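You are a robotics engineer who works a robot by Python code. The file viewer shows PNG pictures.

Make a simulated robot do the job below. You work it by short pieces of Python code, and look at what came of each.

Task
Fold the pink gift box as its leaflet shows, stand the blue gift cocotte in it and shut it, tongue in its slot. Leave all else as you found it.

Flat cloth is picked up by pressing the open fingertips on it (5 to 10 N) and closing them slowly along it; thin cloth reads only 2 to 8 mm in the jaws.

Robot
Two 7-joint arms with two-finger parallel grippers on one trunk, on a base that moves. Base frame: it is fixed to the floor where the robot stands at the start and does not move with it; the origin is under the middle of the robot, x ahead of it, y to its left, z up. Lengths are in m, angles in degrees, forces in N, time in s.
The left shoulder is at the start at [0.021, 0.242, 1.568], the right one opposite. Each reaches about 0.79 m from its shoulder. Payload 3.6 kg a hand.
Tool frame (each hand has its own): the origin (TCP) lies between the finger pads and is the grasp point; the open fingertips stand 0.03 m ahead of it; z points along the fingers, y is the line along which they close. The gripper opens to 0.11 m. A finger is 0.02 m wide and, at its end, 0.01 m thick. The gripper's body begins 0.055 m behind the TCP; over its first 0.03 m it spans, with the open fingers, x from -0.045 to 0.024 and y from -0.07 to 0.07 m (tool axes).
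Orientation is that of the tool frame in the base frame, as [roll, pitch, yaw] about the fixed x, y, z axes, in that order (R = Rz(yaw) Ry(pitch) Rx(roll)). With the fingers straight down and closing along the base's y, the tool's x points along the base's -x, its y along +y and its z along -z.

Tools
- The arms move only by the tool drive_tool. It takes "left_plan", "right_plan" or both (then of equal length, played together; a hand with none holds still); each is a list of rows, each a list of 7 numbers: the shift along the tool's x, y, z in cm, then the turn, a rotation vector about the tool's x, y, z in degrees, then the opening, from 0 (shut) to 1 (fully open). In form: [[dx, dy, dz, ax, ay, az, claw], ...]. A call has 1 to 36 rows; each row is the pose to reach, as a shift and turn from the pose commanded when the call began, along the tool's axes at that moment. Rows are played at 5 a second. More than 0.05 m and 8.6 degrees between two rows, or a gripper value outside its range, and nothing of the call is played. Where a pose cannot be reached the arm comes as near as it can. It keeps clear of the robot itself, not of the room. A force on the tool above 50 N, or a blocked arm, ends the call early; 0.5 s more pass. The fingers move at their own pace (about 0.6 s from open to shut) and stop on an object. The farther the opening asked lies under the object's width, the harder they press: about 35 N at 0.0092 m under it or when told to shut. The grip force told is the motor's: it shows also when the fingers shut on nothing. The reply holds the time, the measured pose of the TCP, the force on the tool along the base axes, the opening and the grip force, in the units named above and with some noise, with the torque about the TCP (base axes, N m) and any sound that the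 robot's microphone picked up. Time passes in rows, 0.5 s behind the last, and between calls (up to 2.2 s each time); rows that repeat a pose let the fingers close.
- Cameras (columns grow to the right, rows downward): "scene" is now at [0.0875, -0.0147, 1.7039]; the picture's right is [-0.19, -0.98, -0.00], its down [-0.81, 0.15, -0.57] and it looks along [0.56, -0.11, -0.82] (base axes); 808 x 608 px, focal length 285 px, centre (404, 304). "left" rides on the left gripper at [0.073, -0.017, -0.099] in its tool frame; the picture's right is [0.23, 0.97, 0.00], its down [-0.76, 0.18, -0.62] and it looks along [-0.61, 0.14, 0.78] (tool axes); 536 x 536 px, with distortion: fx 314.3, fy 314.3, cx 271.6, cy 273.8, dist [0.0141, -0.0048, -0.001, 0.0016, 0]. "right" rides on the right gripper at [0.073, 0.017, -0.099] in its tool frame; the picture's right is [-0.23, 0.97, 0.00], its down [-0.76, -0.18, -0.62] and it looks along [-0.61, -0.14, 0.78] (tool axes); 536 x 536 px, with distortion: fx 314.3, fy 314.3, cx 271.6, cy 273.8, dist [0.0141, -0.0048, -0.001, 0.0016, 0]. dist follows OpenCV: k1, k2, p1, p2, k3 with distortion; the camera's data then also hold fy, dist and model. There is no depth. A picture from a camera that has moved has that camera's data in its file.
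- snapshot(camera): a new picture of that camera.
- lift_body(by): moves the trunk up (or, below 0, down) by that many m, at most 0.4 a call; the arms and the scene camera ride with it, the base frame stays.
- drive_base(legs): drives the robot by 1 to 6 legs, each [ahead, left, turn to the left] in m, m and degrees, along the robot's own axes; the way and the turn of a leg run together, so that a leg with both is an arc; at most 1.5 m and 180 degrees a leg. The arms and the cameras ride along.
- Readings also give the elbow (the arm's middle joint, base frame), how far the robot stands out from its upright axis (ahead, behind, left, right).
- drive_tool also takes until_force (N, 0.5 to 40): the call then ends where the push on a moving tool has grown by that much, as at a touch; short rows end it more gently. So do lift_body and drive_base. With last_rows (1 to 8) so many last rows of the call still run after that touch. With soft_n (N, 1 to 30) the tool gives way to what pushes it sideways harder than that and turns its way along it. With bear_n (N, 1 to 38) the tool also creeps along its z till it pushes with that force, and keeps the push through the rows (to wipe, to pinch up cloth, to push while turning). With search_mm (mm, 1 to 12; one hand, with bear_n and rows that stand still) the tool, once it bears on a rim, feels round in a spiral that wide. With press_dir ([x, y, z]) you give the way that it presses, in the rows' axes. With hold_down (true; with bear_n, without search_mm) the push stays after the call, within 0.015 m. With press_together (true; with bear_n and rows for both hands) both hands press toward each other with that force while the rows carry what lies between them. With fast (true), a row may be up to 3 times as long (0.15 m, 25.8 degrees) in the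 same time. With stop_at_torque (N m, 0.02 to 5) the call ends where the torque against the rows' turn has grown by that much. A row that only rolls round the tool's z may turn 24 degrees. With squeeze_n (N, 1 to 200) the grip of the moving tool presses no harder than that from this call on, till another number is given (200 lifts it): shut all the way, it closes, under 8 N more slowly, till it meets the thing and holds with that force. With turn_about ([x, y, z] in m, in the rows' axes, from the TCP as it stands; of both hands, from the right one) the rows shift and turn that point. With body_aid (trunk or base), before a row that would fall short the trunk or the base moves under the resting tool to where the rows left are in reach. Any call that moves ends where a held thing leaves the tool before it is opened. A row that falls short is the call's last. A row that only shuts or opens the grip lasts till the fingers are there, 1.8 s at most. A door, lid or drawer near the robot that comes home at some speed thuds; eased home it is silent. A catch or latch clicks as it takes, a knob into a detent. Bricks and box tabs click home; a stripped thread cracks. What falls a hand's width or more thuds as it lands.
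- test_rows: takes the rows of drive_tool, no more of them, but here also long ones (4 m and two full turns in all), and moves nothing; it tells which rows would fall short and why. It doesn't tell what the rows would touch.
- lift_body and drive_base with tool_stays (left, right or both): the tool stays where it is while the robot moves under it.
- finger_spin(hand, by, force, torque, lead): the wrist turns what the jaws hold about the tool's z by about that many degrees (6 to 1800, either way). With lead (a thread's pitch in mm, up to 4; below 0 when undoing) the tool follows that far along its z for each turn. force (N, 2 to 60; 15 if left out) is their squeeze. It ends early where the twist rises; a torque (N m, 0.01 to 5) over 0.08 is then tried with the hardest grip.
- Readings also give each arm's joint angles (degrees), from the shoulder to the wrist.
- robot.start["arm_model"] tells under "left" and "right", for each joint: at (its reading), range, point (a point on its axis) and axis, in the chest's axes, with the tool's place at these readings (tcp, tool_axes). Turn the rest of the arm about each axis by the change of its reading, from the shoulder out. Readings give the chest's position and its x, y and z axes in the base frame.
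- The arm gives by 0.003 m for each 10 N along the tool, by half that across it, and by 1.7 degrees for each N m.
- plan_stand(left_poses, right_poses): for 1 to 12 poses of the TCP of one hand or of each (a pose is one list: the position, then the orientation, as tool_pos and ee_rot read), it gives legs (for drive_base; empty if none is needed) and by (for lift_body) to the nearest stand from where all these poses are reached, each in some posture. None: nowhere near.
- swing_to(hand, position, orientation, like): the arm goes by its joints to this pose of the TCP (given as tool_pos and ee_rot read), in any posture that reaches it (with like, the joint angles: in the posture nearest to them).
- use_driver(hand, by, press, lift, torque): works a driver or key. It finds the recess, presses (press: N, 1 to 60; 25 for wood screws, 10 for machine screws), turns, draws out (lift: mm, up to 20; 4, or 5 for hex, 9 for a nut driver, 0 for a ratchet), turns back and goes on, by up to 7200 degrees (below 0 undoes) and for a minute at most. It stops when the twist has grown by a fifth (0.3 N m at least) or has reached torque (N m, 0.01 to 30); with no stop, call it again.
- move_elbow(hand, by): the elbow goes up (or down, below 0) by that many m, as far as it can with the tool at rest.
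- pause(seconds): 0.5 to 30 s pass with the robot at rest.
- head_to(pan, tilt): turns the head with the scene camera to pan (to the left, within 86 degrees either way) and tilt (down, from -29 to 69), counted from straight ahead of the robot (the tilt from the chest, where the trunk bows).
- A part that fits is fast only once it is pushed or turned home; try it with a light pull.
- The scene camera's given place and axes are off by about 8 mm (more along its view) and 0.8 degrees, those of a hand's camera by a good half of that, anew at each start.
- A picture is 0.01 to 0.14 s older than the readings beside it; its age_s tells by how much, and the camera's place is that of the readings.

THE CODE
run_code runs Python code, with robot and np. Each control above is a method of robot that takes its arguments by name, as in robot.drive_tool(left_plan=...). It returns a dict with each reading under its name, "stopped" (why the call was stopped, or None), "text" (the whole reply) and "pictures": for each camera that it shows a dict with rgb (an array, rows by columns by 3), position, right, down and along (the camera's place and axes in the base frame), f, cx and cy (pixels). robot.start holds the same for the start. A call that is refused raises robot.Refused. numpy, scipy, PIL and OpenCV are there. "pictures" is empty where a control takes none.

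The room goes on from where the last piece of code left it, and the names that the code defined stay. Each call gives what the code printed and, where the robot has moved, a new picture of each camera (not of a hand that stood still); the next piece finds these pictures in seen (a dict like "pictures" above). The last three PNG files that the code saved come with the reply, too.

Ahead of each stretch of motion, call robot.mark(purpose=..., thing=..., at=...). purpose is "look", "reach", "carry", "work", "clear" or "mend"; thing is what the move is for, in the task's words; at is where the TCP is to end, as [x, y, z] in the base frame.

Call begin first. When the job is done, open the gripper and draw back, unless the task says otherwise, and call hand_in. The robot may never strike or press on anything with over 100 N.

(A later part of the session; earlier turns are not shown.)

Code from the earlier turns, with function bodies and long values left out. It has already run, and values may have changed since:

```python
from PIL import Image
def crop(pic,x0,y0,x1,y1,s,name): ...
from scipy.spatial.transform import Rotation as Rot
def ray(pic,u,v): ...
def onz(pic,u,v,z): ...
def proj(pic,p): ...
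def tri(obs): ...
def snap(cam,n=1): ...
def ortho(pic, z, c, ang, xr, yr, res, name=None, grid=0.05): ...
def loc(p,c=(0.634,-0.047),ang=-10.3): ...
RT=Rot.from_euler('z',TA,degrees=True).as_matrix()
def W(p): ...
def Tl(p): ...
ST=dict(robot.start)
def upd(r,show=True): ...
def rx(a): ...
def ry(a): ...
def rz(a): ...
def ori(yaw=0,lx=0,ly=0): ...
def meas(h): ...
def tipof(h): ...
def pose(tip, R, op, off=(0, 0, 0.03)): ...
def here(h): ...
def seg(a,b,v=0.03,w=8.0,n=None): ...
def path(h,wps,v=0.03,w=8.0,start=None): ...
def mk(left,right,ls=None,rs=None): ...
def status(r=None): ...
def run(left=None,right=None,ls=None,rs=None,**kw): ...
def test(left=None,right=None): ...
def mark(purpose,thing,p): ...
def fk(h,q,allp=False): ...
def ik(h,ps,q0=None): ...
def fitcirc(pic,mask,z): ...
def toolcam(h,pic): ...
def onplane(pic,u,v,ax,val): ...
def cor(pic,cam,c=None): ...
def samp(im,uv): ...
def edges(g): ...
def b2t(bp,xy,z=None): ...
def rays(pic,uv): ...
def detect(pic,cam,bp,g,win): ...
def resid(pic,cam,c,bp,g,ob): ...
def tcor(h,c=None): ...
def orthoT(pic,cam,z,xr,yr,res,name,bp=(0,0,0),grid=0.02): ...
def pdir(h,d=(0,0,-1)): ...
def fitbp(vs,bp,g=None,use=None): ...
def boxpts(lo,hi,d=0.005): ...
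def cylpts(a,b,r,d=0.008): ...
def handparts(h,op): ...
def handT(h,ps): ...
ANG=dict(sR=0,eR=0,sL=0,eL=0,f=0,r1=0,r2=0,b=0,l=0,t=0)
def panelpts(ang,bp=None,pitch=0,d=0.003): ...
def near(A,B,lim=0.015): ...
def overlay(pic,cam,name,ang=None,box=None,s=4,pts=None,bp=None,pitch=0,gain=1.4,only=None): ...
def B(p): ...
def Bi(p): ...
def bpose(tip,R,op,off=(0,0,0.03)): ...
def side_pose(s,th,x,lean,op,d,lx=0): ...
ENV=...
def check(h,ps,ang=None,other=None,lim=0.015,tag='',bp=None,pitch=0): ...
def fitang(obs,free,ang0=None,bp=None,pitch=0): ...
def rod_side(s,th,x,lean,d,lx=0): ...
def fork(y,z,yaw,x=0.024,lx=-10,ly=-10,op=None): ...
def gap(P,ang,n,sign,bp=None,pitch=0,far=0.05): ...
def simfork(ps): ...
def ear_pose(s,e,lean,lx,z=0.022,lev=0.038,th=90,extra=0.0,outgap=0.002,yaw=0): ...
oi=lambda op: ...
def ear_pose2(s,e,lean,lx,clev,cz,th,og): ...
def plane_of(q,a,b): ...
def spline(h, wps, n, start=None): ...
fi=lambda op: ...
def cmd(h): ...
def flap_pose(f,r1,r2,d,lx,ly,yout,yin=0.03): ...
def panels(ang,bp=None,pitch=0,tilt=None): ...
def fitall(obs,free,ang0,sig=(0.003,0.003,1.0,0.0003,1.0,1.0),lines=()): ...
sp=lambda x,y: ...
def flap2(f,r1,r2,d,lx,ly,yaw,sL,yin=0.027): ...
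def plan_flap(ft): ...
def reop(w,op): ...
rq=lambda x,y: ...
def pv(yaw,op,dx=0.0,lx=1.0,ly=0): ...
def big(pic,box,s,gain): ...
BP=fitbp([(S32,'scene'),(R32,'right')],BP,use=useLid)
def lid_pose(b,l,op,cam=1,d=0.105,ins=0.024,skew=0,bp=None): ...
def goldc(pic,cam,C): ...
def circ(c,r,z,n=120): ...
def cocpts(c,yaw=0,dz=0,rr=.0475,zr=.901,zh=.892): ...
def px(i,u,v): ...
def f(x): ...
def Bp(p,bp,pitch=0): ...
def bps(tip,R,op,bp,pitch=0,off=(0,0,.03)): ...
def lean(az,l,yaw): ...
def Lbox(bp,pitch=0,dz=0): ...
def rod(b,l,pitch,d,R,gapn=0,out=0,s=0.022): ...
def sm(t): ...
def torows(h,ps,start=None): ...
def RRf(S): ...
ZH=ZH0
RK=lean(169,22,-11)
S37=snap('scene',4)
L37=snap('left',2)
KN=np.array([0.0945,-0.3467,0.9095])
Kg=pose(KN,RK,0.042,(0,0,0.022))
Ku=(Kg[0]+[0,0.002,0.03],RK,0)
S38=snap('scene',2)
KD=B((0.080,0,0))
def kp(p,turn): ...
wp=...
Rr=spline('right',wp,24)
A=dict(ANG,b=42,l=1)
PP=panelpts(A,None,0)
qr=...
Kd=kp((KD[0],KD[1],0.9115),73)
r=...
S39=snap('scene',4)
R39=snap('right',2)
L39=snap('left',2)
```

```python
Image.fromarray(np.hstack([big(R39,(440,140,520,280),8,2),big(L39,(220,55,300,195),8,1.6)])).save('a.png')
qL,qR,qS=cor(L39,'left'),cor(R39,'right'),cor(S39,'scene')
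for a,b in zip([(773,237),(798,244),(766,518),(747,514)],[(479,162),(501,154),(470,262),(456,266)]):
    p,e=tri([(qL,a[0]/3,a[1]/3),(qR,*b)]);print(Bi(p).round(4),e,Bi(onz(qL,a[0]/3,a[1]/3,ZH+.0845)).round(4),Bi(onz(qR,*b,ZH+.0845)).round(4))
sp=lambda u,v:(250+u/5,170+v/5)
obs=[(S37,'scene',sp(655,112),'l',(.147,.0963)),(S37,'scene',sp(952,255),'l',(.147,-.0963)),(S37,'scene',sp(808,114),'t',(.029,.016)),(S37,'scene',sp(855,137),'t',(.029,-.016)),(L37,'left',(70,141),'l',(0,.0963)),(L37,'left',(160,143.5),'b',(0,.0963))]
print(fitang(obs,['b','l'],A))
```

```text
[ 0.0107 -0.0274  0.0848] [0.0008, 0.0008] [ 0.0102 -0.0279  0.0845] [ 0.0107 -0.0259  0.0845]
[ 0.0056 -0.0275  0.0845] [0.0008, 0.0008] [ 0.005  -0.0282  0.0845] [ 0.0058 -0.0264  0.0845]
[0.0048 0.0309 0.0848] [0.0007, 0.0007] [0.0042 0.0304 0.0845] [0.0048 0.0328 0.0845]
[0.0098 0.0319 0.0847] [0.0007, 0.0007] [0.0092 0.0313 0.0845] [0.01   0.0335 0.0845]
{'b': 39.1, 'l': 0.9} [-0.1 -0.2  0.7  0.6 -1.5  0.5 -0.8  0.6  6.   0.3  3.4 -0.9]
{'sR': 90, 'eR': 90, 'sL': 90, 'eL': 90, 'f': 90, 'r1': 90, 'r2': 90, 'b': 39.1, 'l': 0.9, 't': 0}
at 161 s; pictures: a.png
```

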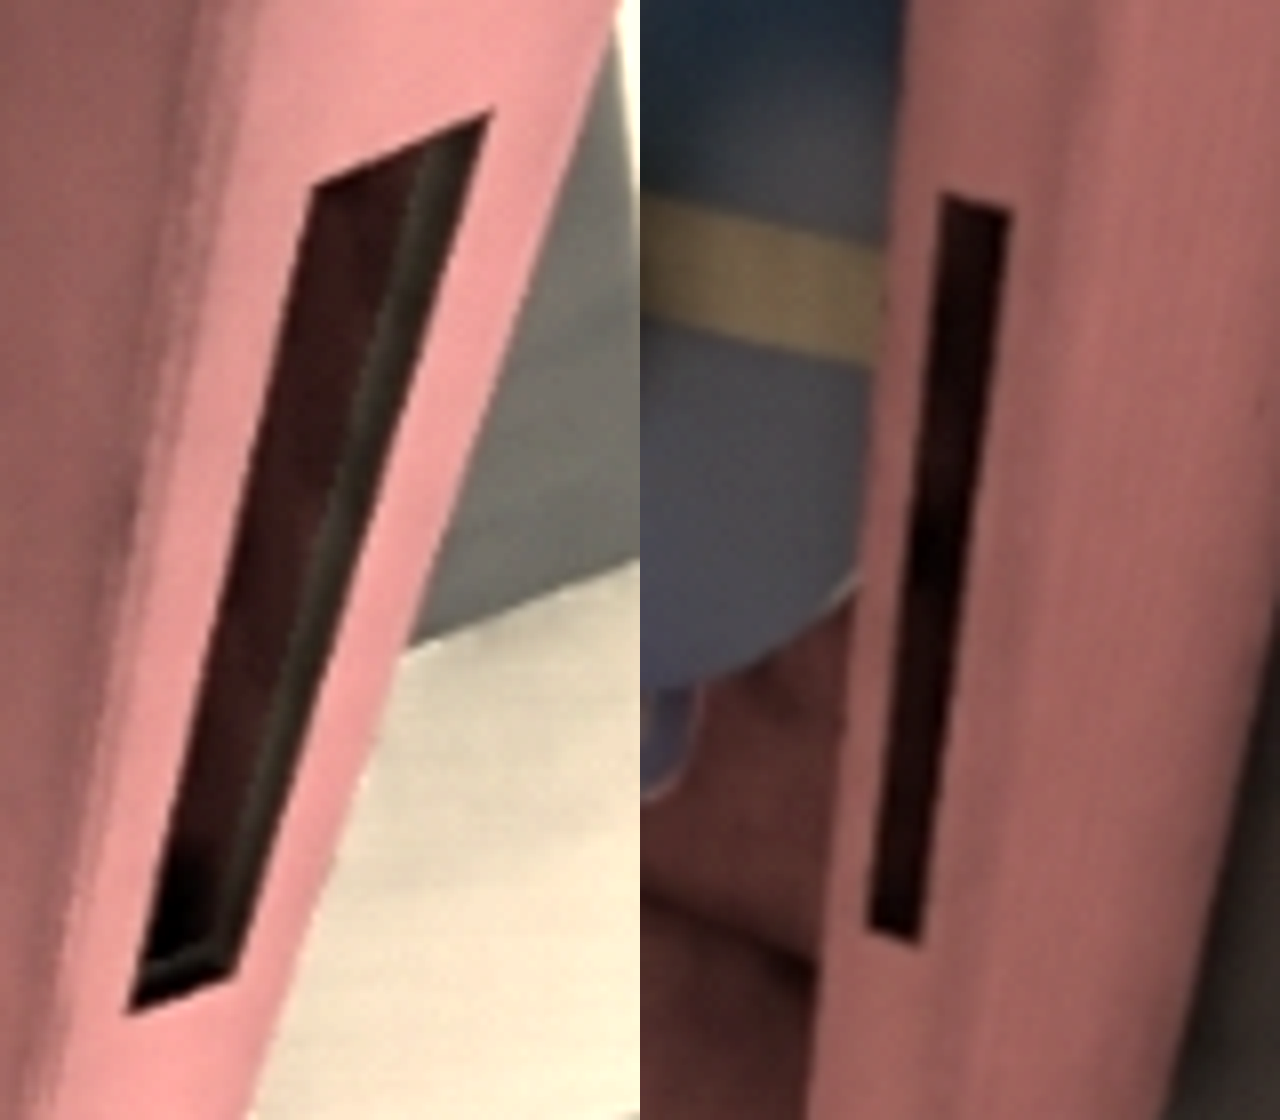

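```python
sl=[(-.008,-.03),(-.003,-.03),(-.003,.03),(-.008,.03)]
o2=obs[:4]+[(L39,'left',(a[0]/3,a[1]/3),'slot',(*x,-.0015)) for a,x in zip([(773,237),(798,244),(766,518),(747,514)],sl)]+[(R39,'right',a,'slot',(*x,-.0015)) for a,x in zip([(479,163),(501.7,153.5),(469.5,262),(456,267)],sl)]
A,bp,tl=fitall(o2,['b','l','f'],dict(A,b=40),sig=(0.003,0.003,1.0,0.0001,.01,.01))
BP[:]=bp;NB=tuple(bp);A['f']=90;b0=A['b']+A['l']*0.6
def nudge(b,psi,op,ins,gapn,roll=0,d=0.125,l=0):
    # outer finger's pad against the lid's outer face; hand tipped by psi toward the inner side
    R,p,_=panels(dict(ANG,b=b,l=l))['l'];P=lid_pose(b,l,op,1,d,ins)
    Q=Rot.from_rotvec(-R[:,0]*psi,degrees=True).as_matrix()@P[1]@rz(roll)
    sg=np.sign(P[1][:,1]@R[:,2])
    return pose(p+R@[d,-0.0963+ins,-0.0015-gapn-max(ins,0)*np.tan(np.radians(psi))],Q,op,(0,-sg*op/2,0.03))
Npre=nudge(b0,38,0.045,-0.012,0.02,-10);print(Npre[1][:,2],Npre[1][:,0])
Nw=[nudge(b0,38,0.045,0.012,0.004,-10),nudge(b0+8,27,0.04,0.014,0,-6),nudge(b0+16,13,0.028,0.018,0,-2),nudge(b0+23,0,0.012,0.022,0,0,l=2)]
for P in [Npre]+Nw: check('right',P,A,tag=ik('right',P,[27,16,-19,63,100,-50,140])[:2])
Ko=kp((KD[0],KD[1],0.9095),73)
rp,rR=meas('right')
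up=(rp-rR[:,2]*0.035+[0,0,0.005],rz(-5)@rR,.045/.11)
m1=bpose((0.14,-0.075,0.14),ori(10,-8,-30),.045);m2=bpose((0.23,-0.115,0.15),ori(-70,-15,-45),.045)
Rr=spline('right',[up,m1,m2,Npre],29,start=(Ko[0],Ko[1],.045/.11));qr=None
for i in range(0,29,2):
    c=ik('right',Rr[i],qr);qr=c[0];check('right',Rr[i],A,tag=(i,c[:2]))
test(None,Rr+path('right',Nw,start=Npre)[:7])
```

```text
{'b': 38.0, 'l': -0.7, 'f': 89.0} bp [  0.0028   0.0763 -18.4218] tilt [0.     0.0003 0.0001] res [ 0.8 -0.6  1.2 -0.8 -2.4  0.8 -1.1  0.8 -0.8  0.8 -1.1  1.  -1.1  1.6 -1.1  0.9  0.5 -2.7 -0.  -1.2 -0.4  0.3 -0.3 -0.9]
[ 0.6053  0.629  -0.4879] [ 0.6951 -0.1188  0.709 ]
(array([ 33., -23.,  35.,  82.,  33., -63., 172.]), 9.1) |hand  |env  |box 
(array([ 35., -23.,  33.,  77.,  31., -59., 172.]), 11.7) |hand  |env  |box f+/l:3
(array([ 27., -20.,  23.,  85.,  45., -59., 172.]), 0.0) |hand  |env  |box 
(array([ 21.,   6.,  -4.,  84.,  73., -38., 168.]), 0.0) |hand  |env  |box 
(array([ 23.,  12.,  -9.,  79., 106., -41., 139.]), 0.0) |hand  |env  |box 
(0, (array([ 45.,  -9., -39.,  65.,  44., -97.,  41.]), 0.0)) |hand  |env  |box 
(2, (array([  41.,   -9.,  -34.,   74.,   43., -105.,   55.]), 0.0)) |hand  |env  |box 
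(4, (array([  36.,  -10.,  -27.,   82.,   42., -109.,   68.]), 0.0)) |hand  |env  |box 
(6, (array([  33.,  -11.,  -21.,   88.,   40., -111.,   79.]), 0.0)) |hand  |env  |box 
(8, (array([  30.,  -12.,  -16.,   92.,   37., -111.,   89.]), 0.0)) |hand  |env  |box 
(10, (array([  27.,  -14.,  -10.,   96.,   35., -109.,   98.]), 0.0)) |hand  |env  |box 
(12, (array([  25.,  -16.,   -4.,   99.,   34., -107.,  106.]), 0.0)) |hand  |env  |box 
(14, (array([  23.,  -18.,    2.,  101.,   33., -103.,  114.]), 0.0)) |hand  |env  |box 
(16, (array([ 23., -20.,   7., 102.,  31., -99., 122.]), 0.0)) |hand  |env  |box 
(18, (array([ 23., -23.,  12., 102.,  28., -95., 131.]), 0.0)) |hand  |env  |box 
(20, (array([ 24., -23.,  15., 101.,  28., -90., 142.]), 0.0)) |hand  |env  |box 
(22, (array([ 26., -23.,  19.,  98.,  30., -85., 152.]), 0.0)) |hand  |env  |box 
(24, (array([ 27., -23.,  24.,  94.,  31., -79., 161.]), 0.0)) |hand  |env  |box 
(26, (array([ 29., -23.,  28.,  89.,  31., -72., 170.]), 0.0)) |hand  |env  |box 
(28, (array([ 33., -23.,  35.,  82.,  33., -63., 172.]), 9.1)) |hand  |env  |box 
test: right hand would fall short: row 25, 26, 27, 28, 29, 30, 31, 32, 33 (row 25: the arm would meet the robot's body; short by 0.005 m and 4.0 degrees; another posture of the arm reaches the last pose; with body_aid the robot looks for a place from which the rows are in reach)
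at 161 s; pictures: scene
```

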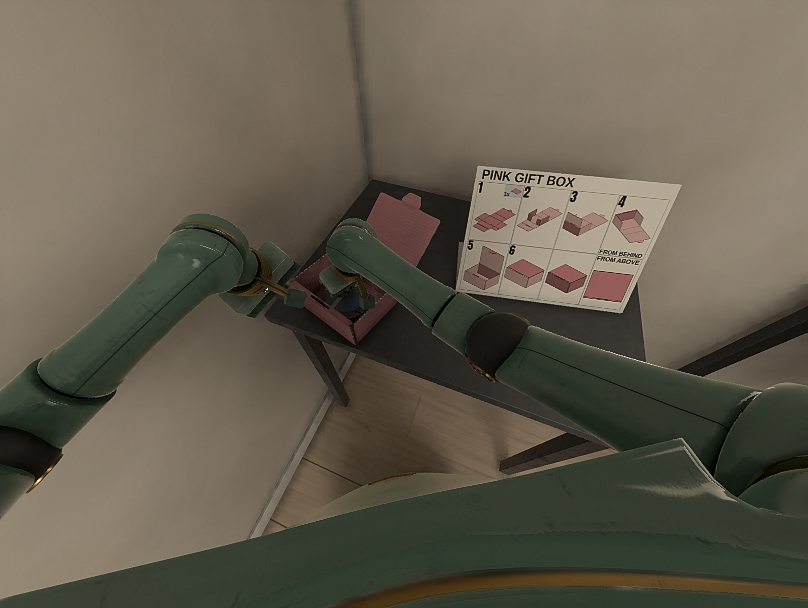

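```python
Npre=nudge(b0,30,0.045,-0.012,0.024,-36)
Nw=[nudge(b0,30,0.045,0.013,0.008,-34),nudge(b0+10,21,0.04,0.015,0.004,-24),nudge(b0+19,10,0.028,0.019,0.002,-12),nudge(b0+27,0,0.012,0.022,0,0,l=3)]
m1=bpose((0.14,-0.075,0.14),ori(15,-8,-35),.045);m2=bpose((0.23,-0.12,0.145),ori(-55,-12,-52),.045)
Rr=spline('right',[up,m1,m2,Npre],27,start=(Ko[0],Ko[1],.045/.11));qr=None
for i in range(0,27,2):
    c=ik('right',Rr[i],qr);qr=c[0];check('right',Rr[i],A,tag=(i,c[:2]))
for P,db in zip(Nw,(0,10,19,28)):
    c=ik('right',P,qr);qr=c[0];check('right',P,dict(A,b=b0+db,l=0),tag=c[:2]);print(near(handT('right',P),{'leaf':ENV['leaf']},.05))
test(None,Rr+spline('right',Nw,9,start=Npre))
```

```text
(0, (array([ 45.,  -9., -39.,  64.,  44., -96.,  41.]), 0.0)) |hand  |env  |box 
(2, (array([  40.,   -9.,  -34.,   75.,   44., -103.,   53.]), 0.0)) |hand  |env  |box 
(4, (array([  36.,   -8.,  -28.,   83.,   42., -106.,   64.]), 0.0)) |hand  |env  |box 
(6, (array([  31.,   -9.,  -22.,   90.,   40., -107.,   74.]), 0.0)) |hand  |env  |box 
(8, (array([  28.,  -10.,  -17.,   95.,   37., -105.,   83.]), 0.0)) |hand  |env  |box 
(10, (array([  24.,  -11.,  -11.,   99.,   36., -103.,   90.]), 0.0)) |hand  |env  |box 
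(12, (array([  22.,  -13.,   -4.,  101.,   37., -100.,   96.]), 0.0)) |hand  |env  |box 
(14, (array([ 20., -15.,   3., 103.,  38., -97., 103.]), 0.0)) |hand  |env  |box 
(16, (array([ 20., -17.,   9., 104.,  38., -93., 109.]), 0.0)) |hand  |env  |box 
(18, (array([ 20., -20.,  14., 103.,  37., -89., 117.]), 0.0)) |hand  |env  |box 
(20, (array([ 22., -21.,  20.,  99.,  39., -85., 124.]), 0.0)) |hand  |env  |box 
(22, (array([ 25., -22.,  26.,  94.,  42., -79., 130.]), 0.0)) |hand  |env  |box 
(24, (array([ 28., -22.,  31.,  88.,  43., -73., 135.]), 0.0)) |hand  |env  |box 
(26, (array([ 31., -21.,  37.,  80.,  45., -66., 140.]), 0.0)) |hand  |env f+/leaf:13 body/leaf:17 |box f-/l:1
(array([ 34., -23.,  37.,  77.,  41., -63., 142.]), 0.0) |hand  |env body/leaf:14 |box f+/l:3
body/leaf:14 f+/leaf:28
(array([ 28., -23.,  32.,  84.,  55., -64., 140.]), 0.0) |hand  |env  |box f+/l:1
body/leaf:36
(array([ 27., -22.,  32.,  84.,  71., -71., 138.]), 0.0) |hand  |env  |box f+/l:1
body/leaf:50
(array([ 26., -20.,  31.,  83.,  83., -79., 140.]), 0.0) |hand  |env  |box f+/l:0

test: every row is in reach
at 161 s; pictures: scene
```

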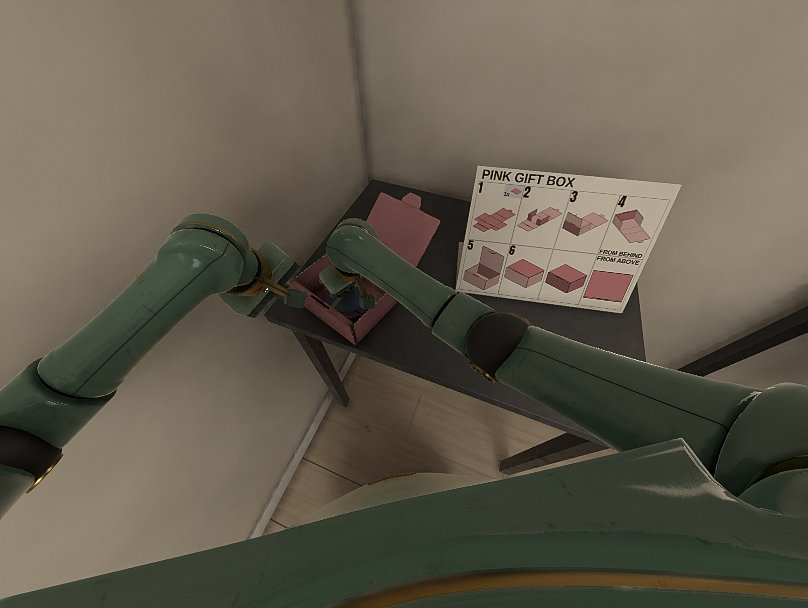

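```python
Npre=nudge(b0,35,0.05,-0.006,0.014,-36)
Nw=[nudge(b0,35,0.05,0.012,0.007,-34),nudge(b0+10,24,0.04,0.015,0.004,-24),nudge(b0+19,11,0.028,0.019,0.002,-12),nudge(b0+27,0,0.012,0.022,0,0,l=3)]
m2=bpose((0.235,-0.128,0.145),ori(-58,-14,-50),.05)
Rr=spline('right',[up,m1,m2,Npre],27,start=(Ko[0],Ko[1],.045/.11));qr=None
PP=panelpts(A,None,0)
for i in range(19,27): print(i,near(handT('right',Rr[i]),PP,.015),near(handT('right',Rr[i]),{'leaf':ENV['leaf']},.03))
print(near(handT('right',Nw[0]),PP,.015),near(handT('right',Nw[0]),{'leaf':ENV['leaf']},.03))
test(None,Rr+spline('right',Nw,9,start=Npre))
```

```text
19  
20  
21  
22  
23  
24  
25 f+/l:8 
26 f+/l:10 f-/l:13 f+/leaf:27
f+/l:2 f-/l:12 body/leaf:24
test: every row is in reach
at 161 s; pictures: scene
```

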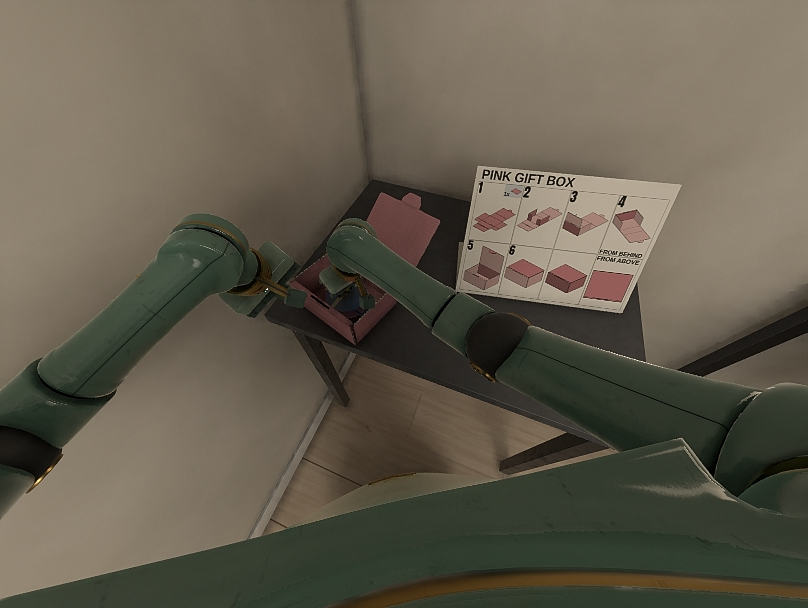

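```python
Ko=kp((KD[0],KD[1],0.9092),73)
r=run(None,[Ko,Ko,(Ko[0],Ko[1],.045/.11)],rs=Kd)
mark('reach','lid of the pink gift box',Npre)
Rr=spline('right',[up,m1,m2,Npre],27)
r=run(None,Rr)
S40=snap('scene',4);R40=snap('right',2);L40=snap('left',2)
overlay(S40,'scene','a.png',A,(270,170,490,390),5);overlay(R40,'right','b.png',A,(0,0,536,400),2)
```

```text
t 162.3 stopped: None {'left_mean force': [0.41, -0.22, 0.33], 'right_mean force': [-0.42, -0.48, -0.43], "right joints allow a turn about the tool's z of": [80.0, -220.0]}
  left tip [-0.0389  0.0904  1.0132] z [ 0.42  0.07 -0.91] F [-0.9 -0.6  0. ] M [0.02 0.01 0.01] op 0.0 21.4 elb [-0.38  0.18  1.12] q [  45.   33.  -49.  114.   76. -111.  131.]
  right tip [0.0739 0.053  0.9027] z [ 0.18  0.33 -0.93] F [-0.7 -0.2  0.3] M [-0.02  0.01 -0.03] op 0.0452 0.0 elb [-0.07 -0.29  1.11] q [ 46. -10. -42.  56.  43. -87.  34.]
t 168.2 stopped: None {"right joints allow a turn about the tool's z of": [0.0, -360.0]}
  left tip [-0.0388  0.0904  1.0133] z [ 0.42  0.07 -0.91] F [ 0.9 -0.1 -0.1] M [ 0.01 -0.01  0.02] op 0.0 21.1 elb [-0.38  0.18  1.12] q [  44.   33.  -49.  114.   76. -111.  131.]
  right tip [ 0.2652 -0.1076  0.971 ] z [ 0.59  0.67 -0.45] F [-0.5  0.4 -0.3] M [ 0.01 -0.02  0.01] op 0.0481 0.0 elb [-0.14 -0.35  1.04] q [ 25. -11.  14.  83.  37. -57. 164.]
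at 168 s; pictures: scene, right, a.png, b.png
```

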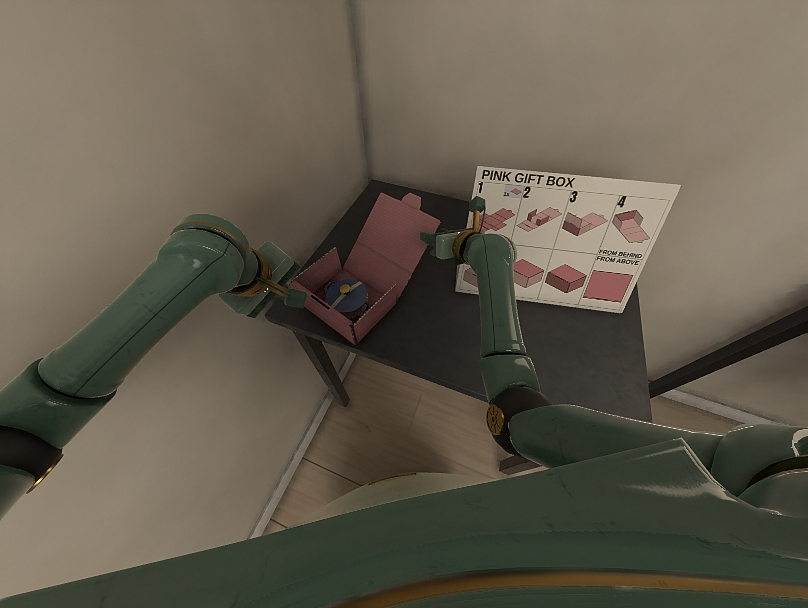

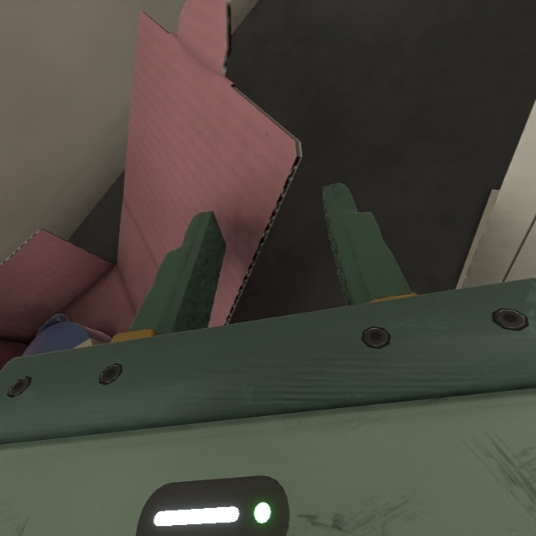

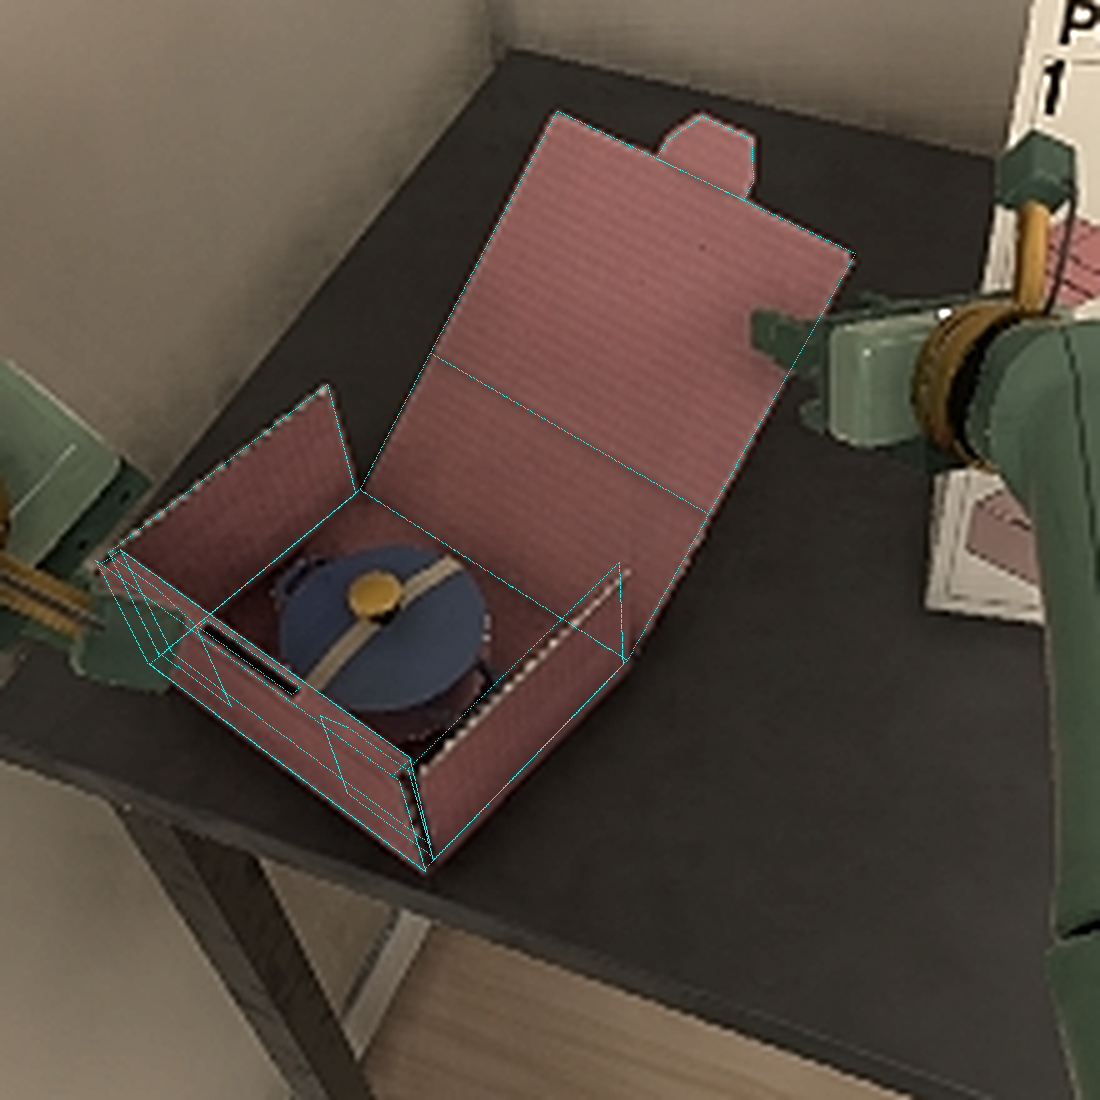

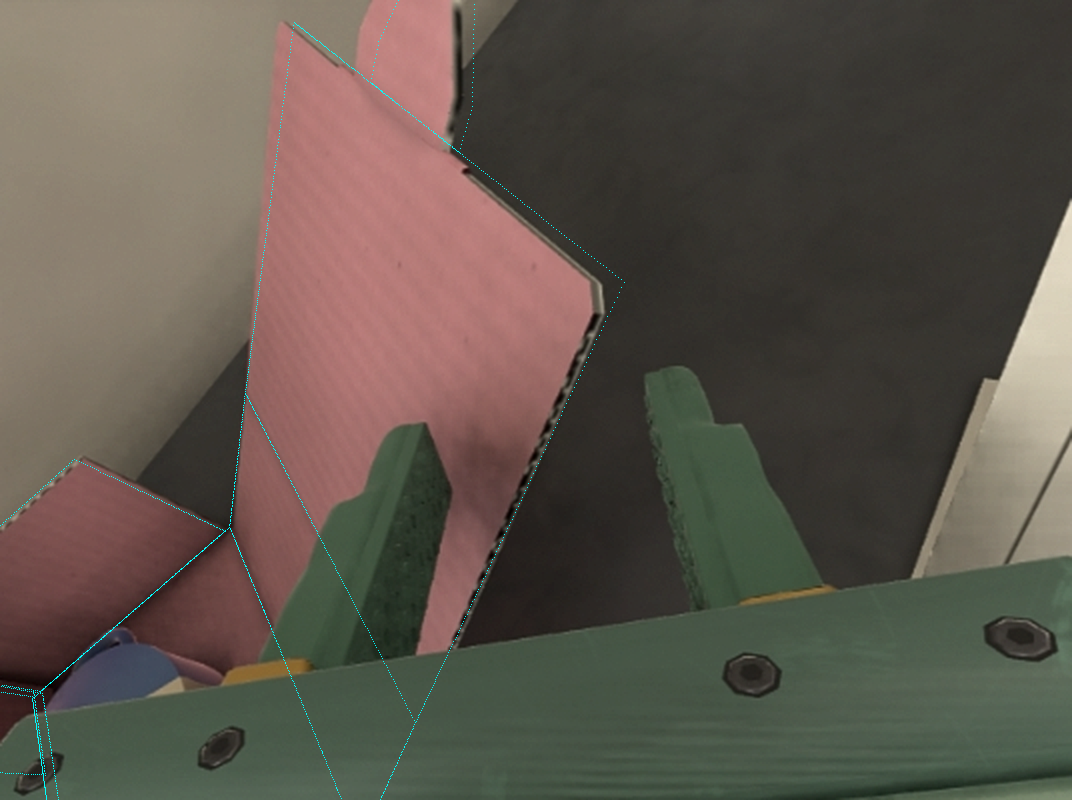

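```python
Rn=spline('right',Nw,9)
G0=lid_pose(b0+27,3,0,1,0.125,0.022)
Rn[-1]=(G0[0],G0[1],0.012/.11)
def bl(pts,n):
    from scipy.interpolate import PchipInterpolator
    pts=np.array(pts,float);s=np.r_[0,np.cumsum(np.maximum(abs(np.diff(pts.sum(1))),0.8*abs(np.diff(pts,axis=0)).max(1)))]
    return PchipInterpolator(s,pts)(np.linspace(0,s[-1],n+1)[1:])
seq=bl([(b0+27,3),(50,55),(19,122)],18)
Rc=[lid_pose(b,l,0,1,0.125,0.022) for b,l in seq]
ENV.pop('coc',None)
qr=None
for P in Rn[::2]: c=ik('right',P,qr);qr=c[0];print(c)
for (b,l),P in list(zip(seq,Rc))[2::3]: c=ik('right',P,qr);qr=c[0];check('right',(P[0],P[1],.03),dict(A,b=b,l=l),tag=(round(b),round(l),c))
test(None,Rn+Rc+[lid_pose(b,l,0,1,0.125,0.022) for b,l in((50,98),(80,72),(90,79),(90,85))])
```

```text
(array([ 28., -12.,  15.,  79.,  35., -55., 165.]), 0.0, array([-0.13, -0.34,  1.05]), array([ 0.14, -0.24,  1.07]))
(array([ 24., -11.,  13.,  83.,  46., -52., 159.]), 0.0, array([-0.14, -0.35,  1.04]), array([ 0.13, -0.25,  1.07]))
(array([ 22.,  -9.,  12.,  85.,  61., -52., 152.]), 0.0, array([-0.14, -0.36,  1.03]), array([ 0.13, -0.26,  1.06]))
(array([ 21.,  -8.,  12.,  84.,  77., -55., 145.]), 0.0, array([-0.14, -0.37,  1.03]), array([ 0.13, -0.27,  1.05]))
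(array([ 22.,  -6.,  12.,  82.,  90., -62., 140.]), 0.0, array([-0.14, -0.38,  1.03]), array([ 0.13, -0.28,  1.04]))
(60, 23, (array([ 18.,  -8.,  10.,  87.,  87., -61., 127.]), 0.0, array([-0.16, -0.38,  1.02]), array([ 0.11, -0.27,  1.05]))) |hand  |env  |box f+/l:2 f-/l:2
(54, 43, (array([ 15., -10.,   8.,  90.,  85., -59., 113.]), 0.0, array([-0.18, -0.37,  1.02]), array([ 0.09, -0.26,  1.05]))) |hand  |env  |box f+/l:2 f-/l:2
(47, 62, (array([ 12., -11.,   7.,  91.,  85., -57.,  97.]), 0.0, array([-0.19, -0.37,  1.02]), array([ 0.07, -0.26,  1.03]))) |hand  |env  |box f+/l:2 f-/l:2
(39, 82, (array([ 10., -13.,   7.,  89.,  87., -56.,  80.]), 0.0, array([-0.21, -0.37,  1.02]), array([ 0.06, -0.25,  1.01]))) |hand  |env  |box f+/l:2 f-/l:2
(30, 102, (array([  9., -14.,   8.,  85.,  90., -56.,  63.]), 0.0, array([-0.21, -0.37,  1.02]), array([ 0.05, -0.25,  0.99]))) |hand  |env  |box f+/l:2 f-/l:2
(19, 122, (array([  9., -15.,  10.,  80.,  95., -57.,  45.]), 0.0, array([-0.22, -0.37,  1.02]), array([ 0.04, -0.25,  0.96]))) |hand  |env  |box f+/l:2 f-/l:2
test: every row is in reach
at 168 s; pictures: scene
```

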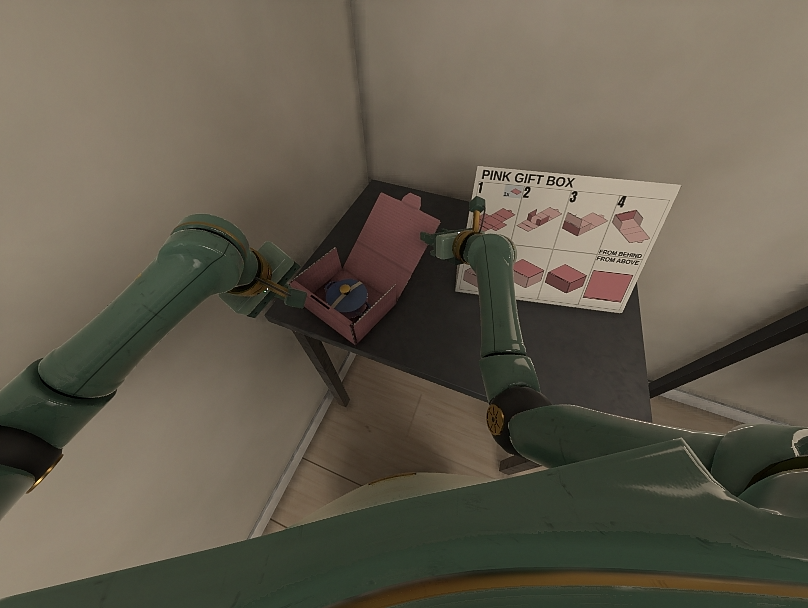

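```python
mark('reach','lid of the pink gift box',G0)
r=run(None,Rn+[Rn[-1],G0])
S41=snap('scene',3);R41=snap('right',2)
A=dict(A,b=b0+27,l=3)
overlay(S41,'scene','a.png',A,(270,170,490,390),5);overlay(R41,'right','b.png',A,(0,0,536,400),2)
```

```text
t 171.6 stopped: None {'left_mean force': [-0.07, -0.06, -0.1], 'right_mean force': [0.21, 0.03, 0.71], "right joints allow a turn about the tool's z of": [30.0, -310.0]}
  left tip [-0.0388  0.0895  1.0143] z [ 0.42  0.07 -0.91] F [0.4 0.1 0.5] M [-0.01  0.02  0.01] op 0.0 21.4 elb [-0.38  0.18  1.12] q [  44.   33.  -49.  114.   76. -111.  131.]
  right tip [ 0.2044 -0.0684  1.0432] z [ 0.31  0.95 -0.  ] F [ 0.3 -0.2  1.5] M [-0.03  0.09  0.01] op 0.0018 34.8 elb [-0.13 -0.39  1.03] q [ 21.  -4.   9.  82.  92. -59. 140.]
at 172 s; pictures: scene, right, a.png, b.png
```

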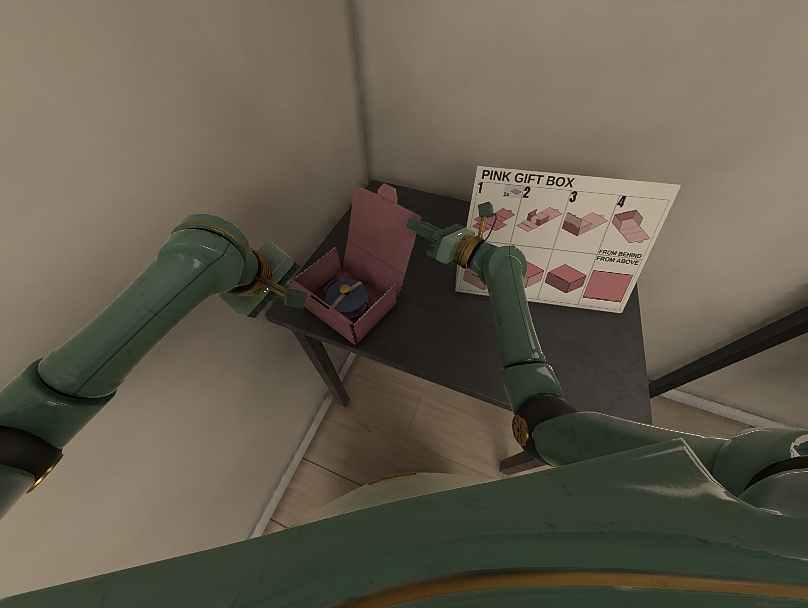

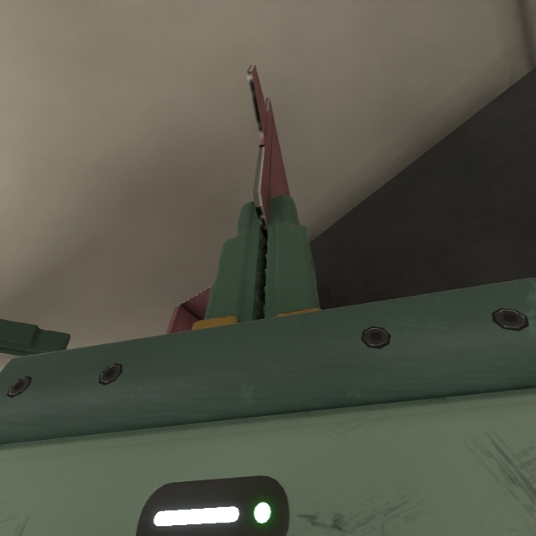

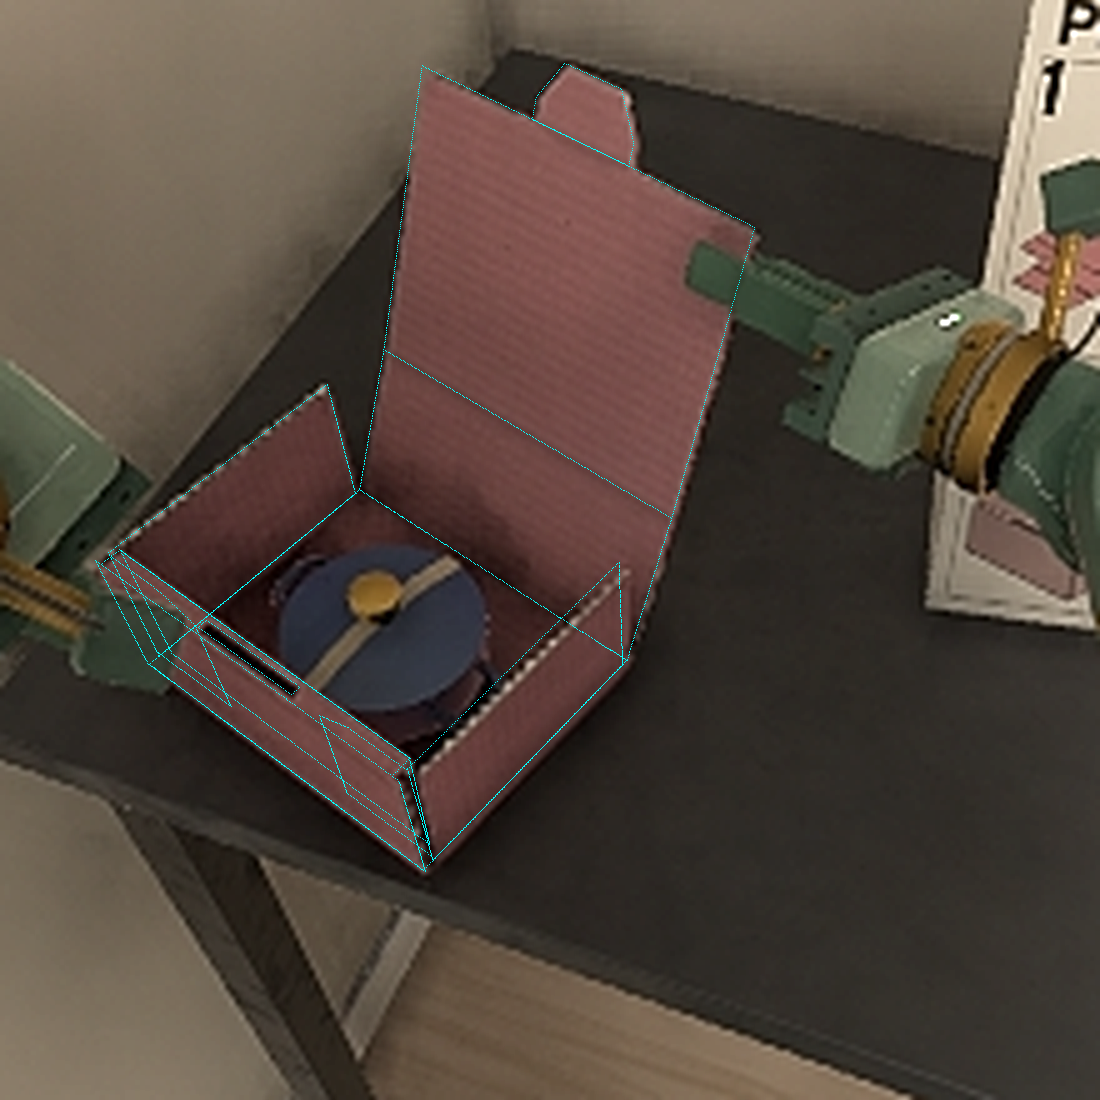

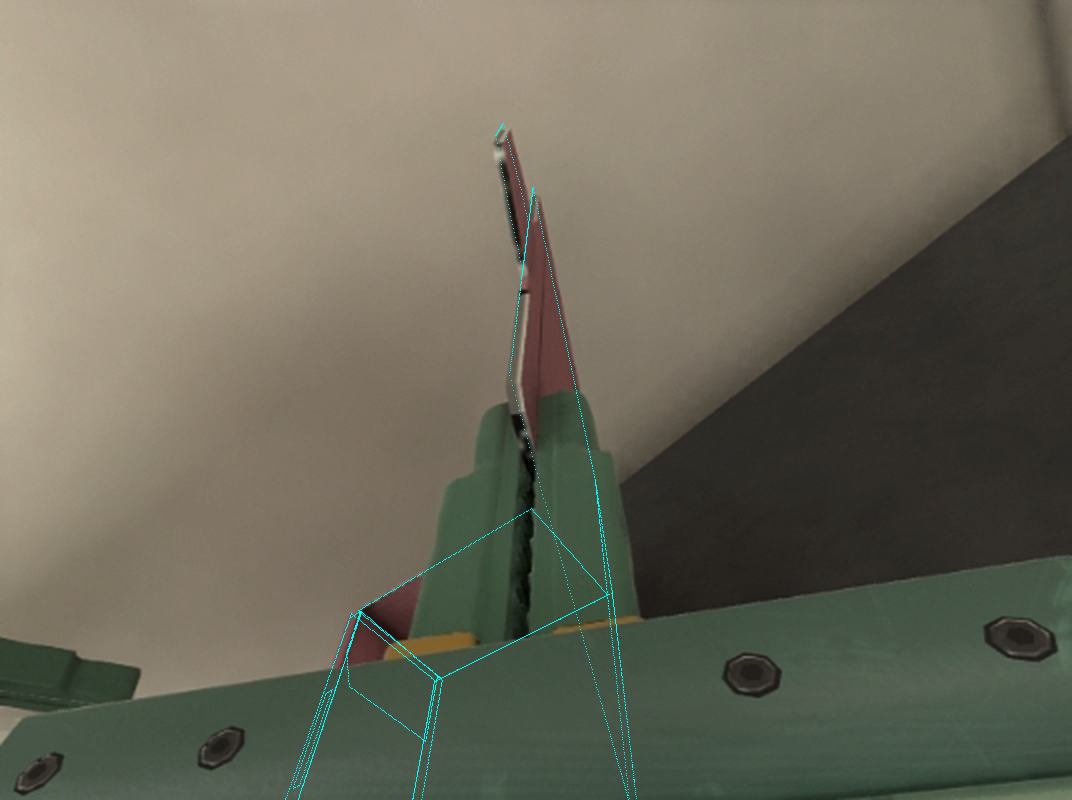

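```python
seq=list(bl([(b0+27,3),(50,55),(19.5,121)],17))+[(18,124)]
Rc=[lid_pose(b,l,0,1,0.125,0.022) for b,l in seq]
mark('work','lid of the pink gift box',Rc[-1])
r=run(None,Rc,rs=G0)
S42=snap('scene',3);R42=snap('right',2);L42=snap('left',2)
A=dict(A,b=18,l=124)
overlay(S42,'scene','a.png',A,(270,190,470,390),5);overlay(R42,'right','b.png',A,(0,0,536,400),2);overlay(L42,'left','c.png',A,(0,0,400,300),3)
```

```text
t 175.5 stopped: None {"right joints allow a turn about the tool's z of": [170.0, -10.0]}
  left tip [-0.0387  0.0899  1.0142] z [ 0.42  0.07 -0.91] F [-0.   0.6 -0.3] M [-0.01  0.02  0.02] op 0.0 21.2 elb [-0.38  0.18  1.12] q [  45.   33.  -49.  114.   76. -111.  131.]
  right tip [ 0.1094 -0.0372  0.9544] z [0.31 0.95 0.  ] F [1.2 2.7 1.5] M [-0.06 -0.05  0.03] op 0.0018 35.5 elb [-0.2  -0.41  1.01] q [  9.  -5.  -3.  79. 104. -44.  41.]
at 176 s; pictures: scene, right, a.png, b.png, c.png
```

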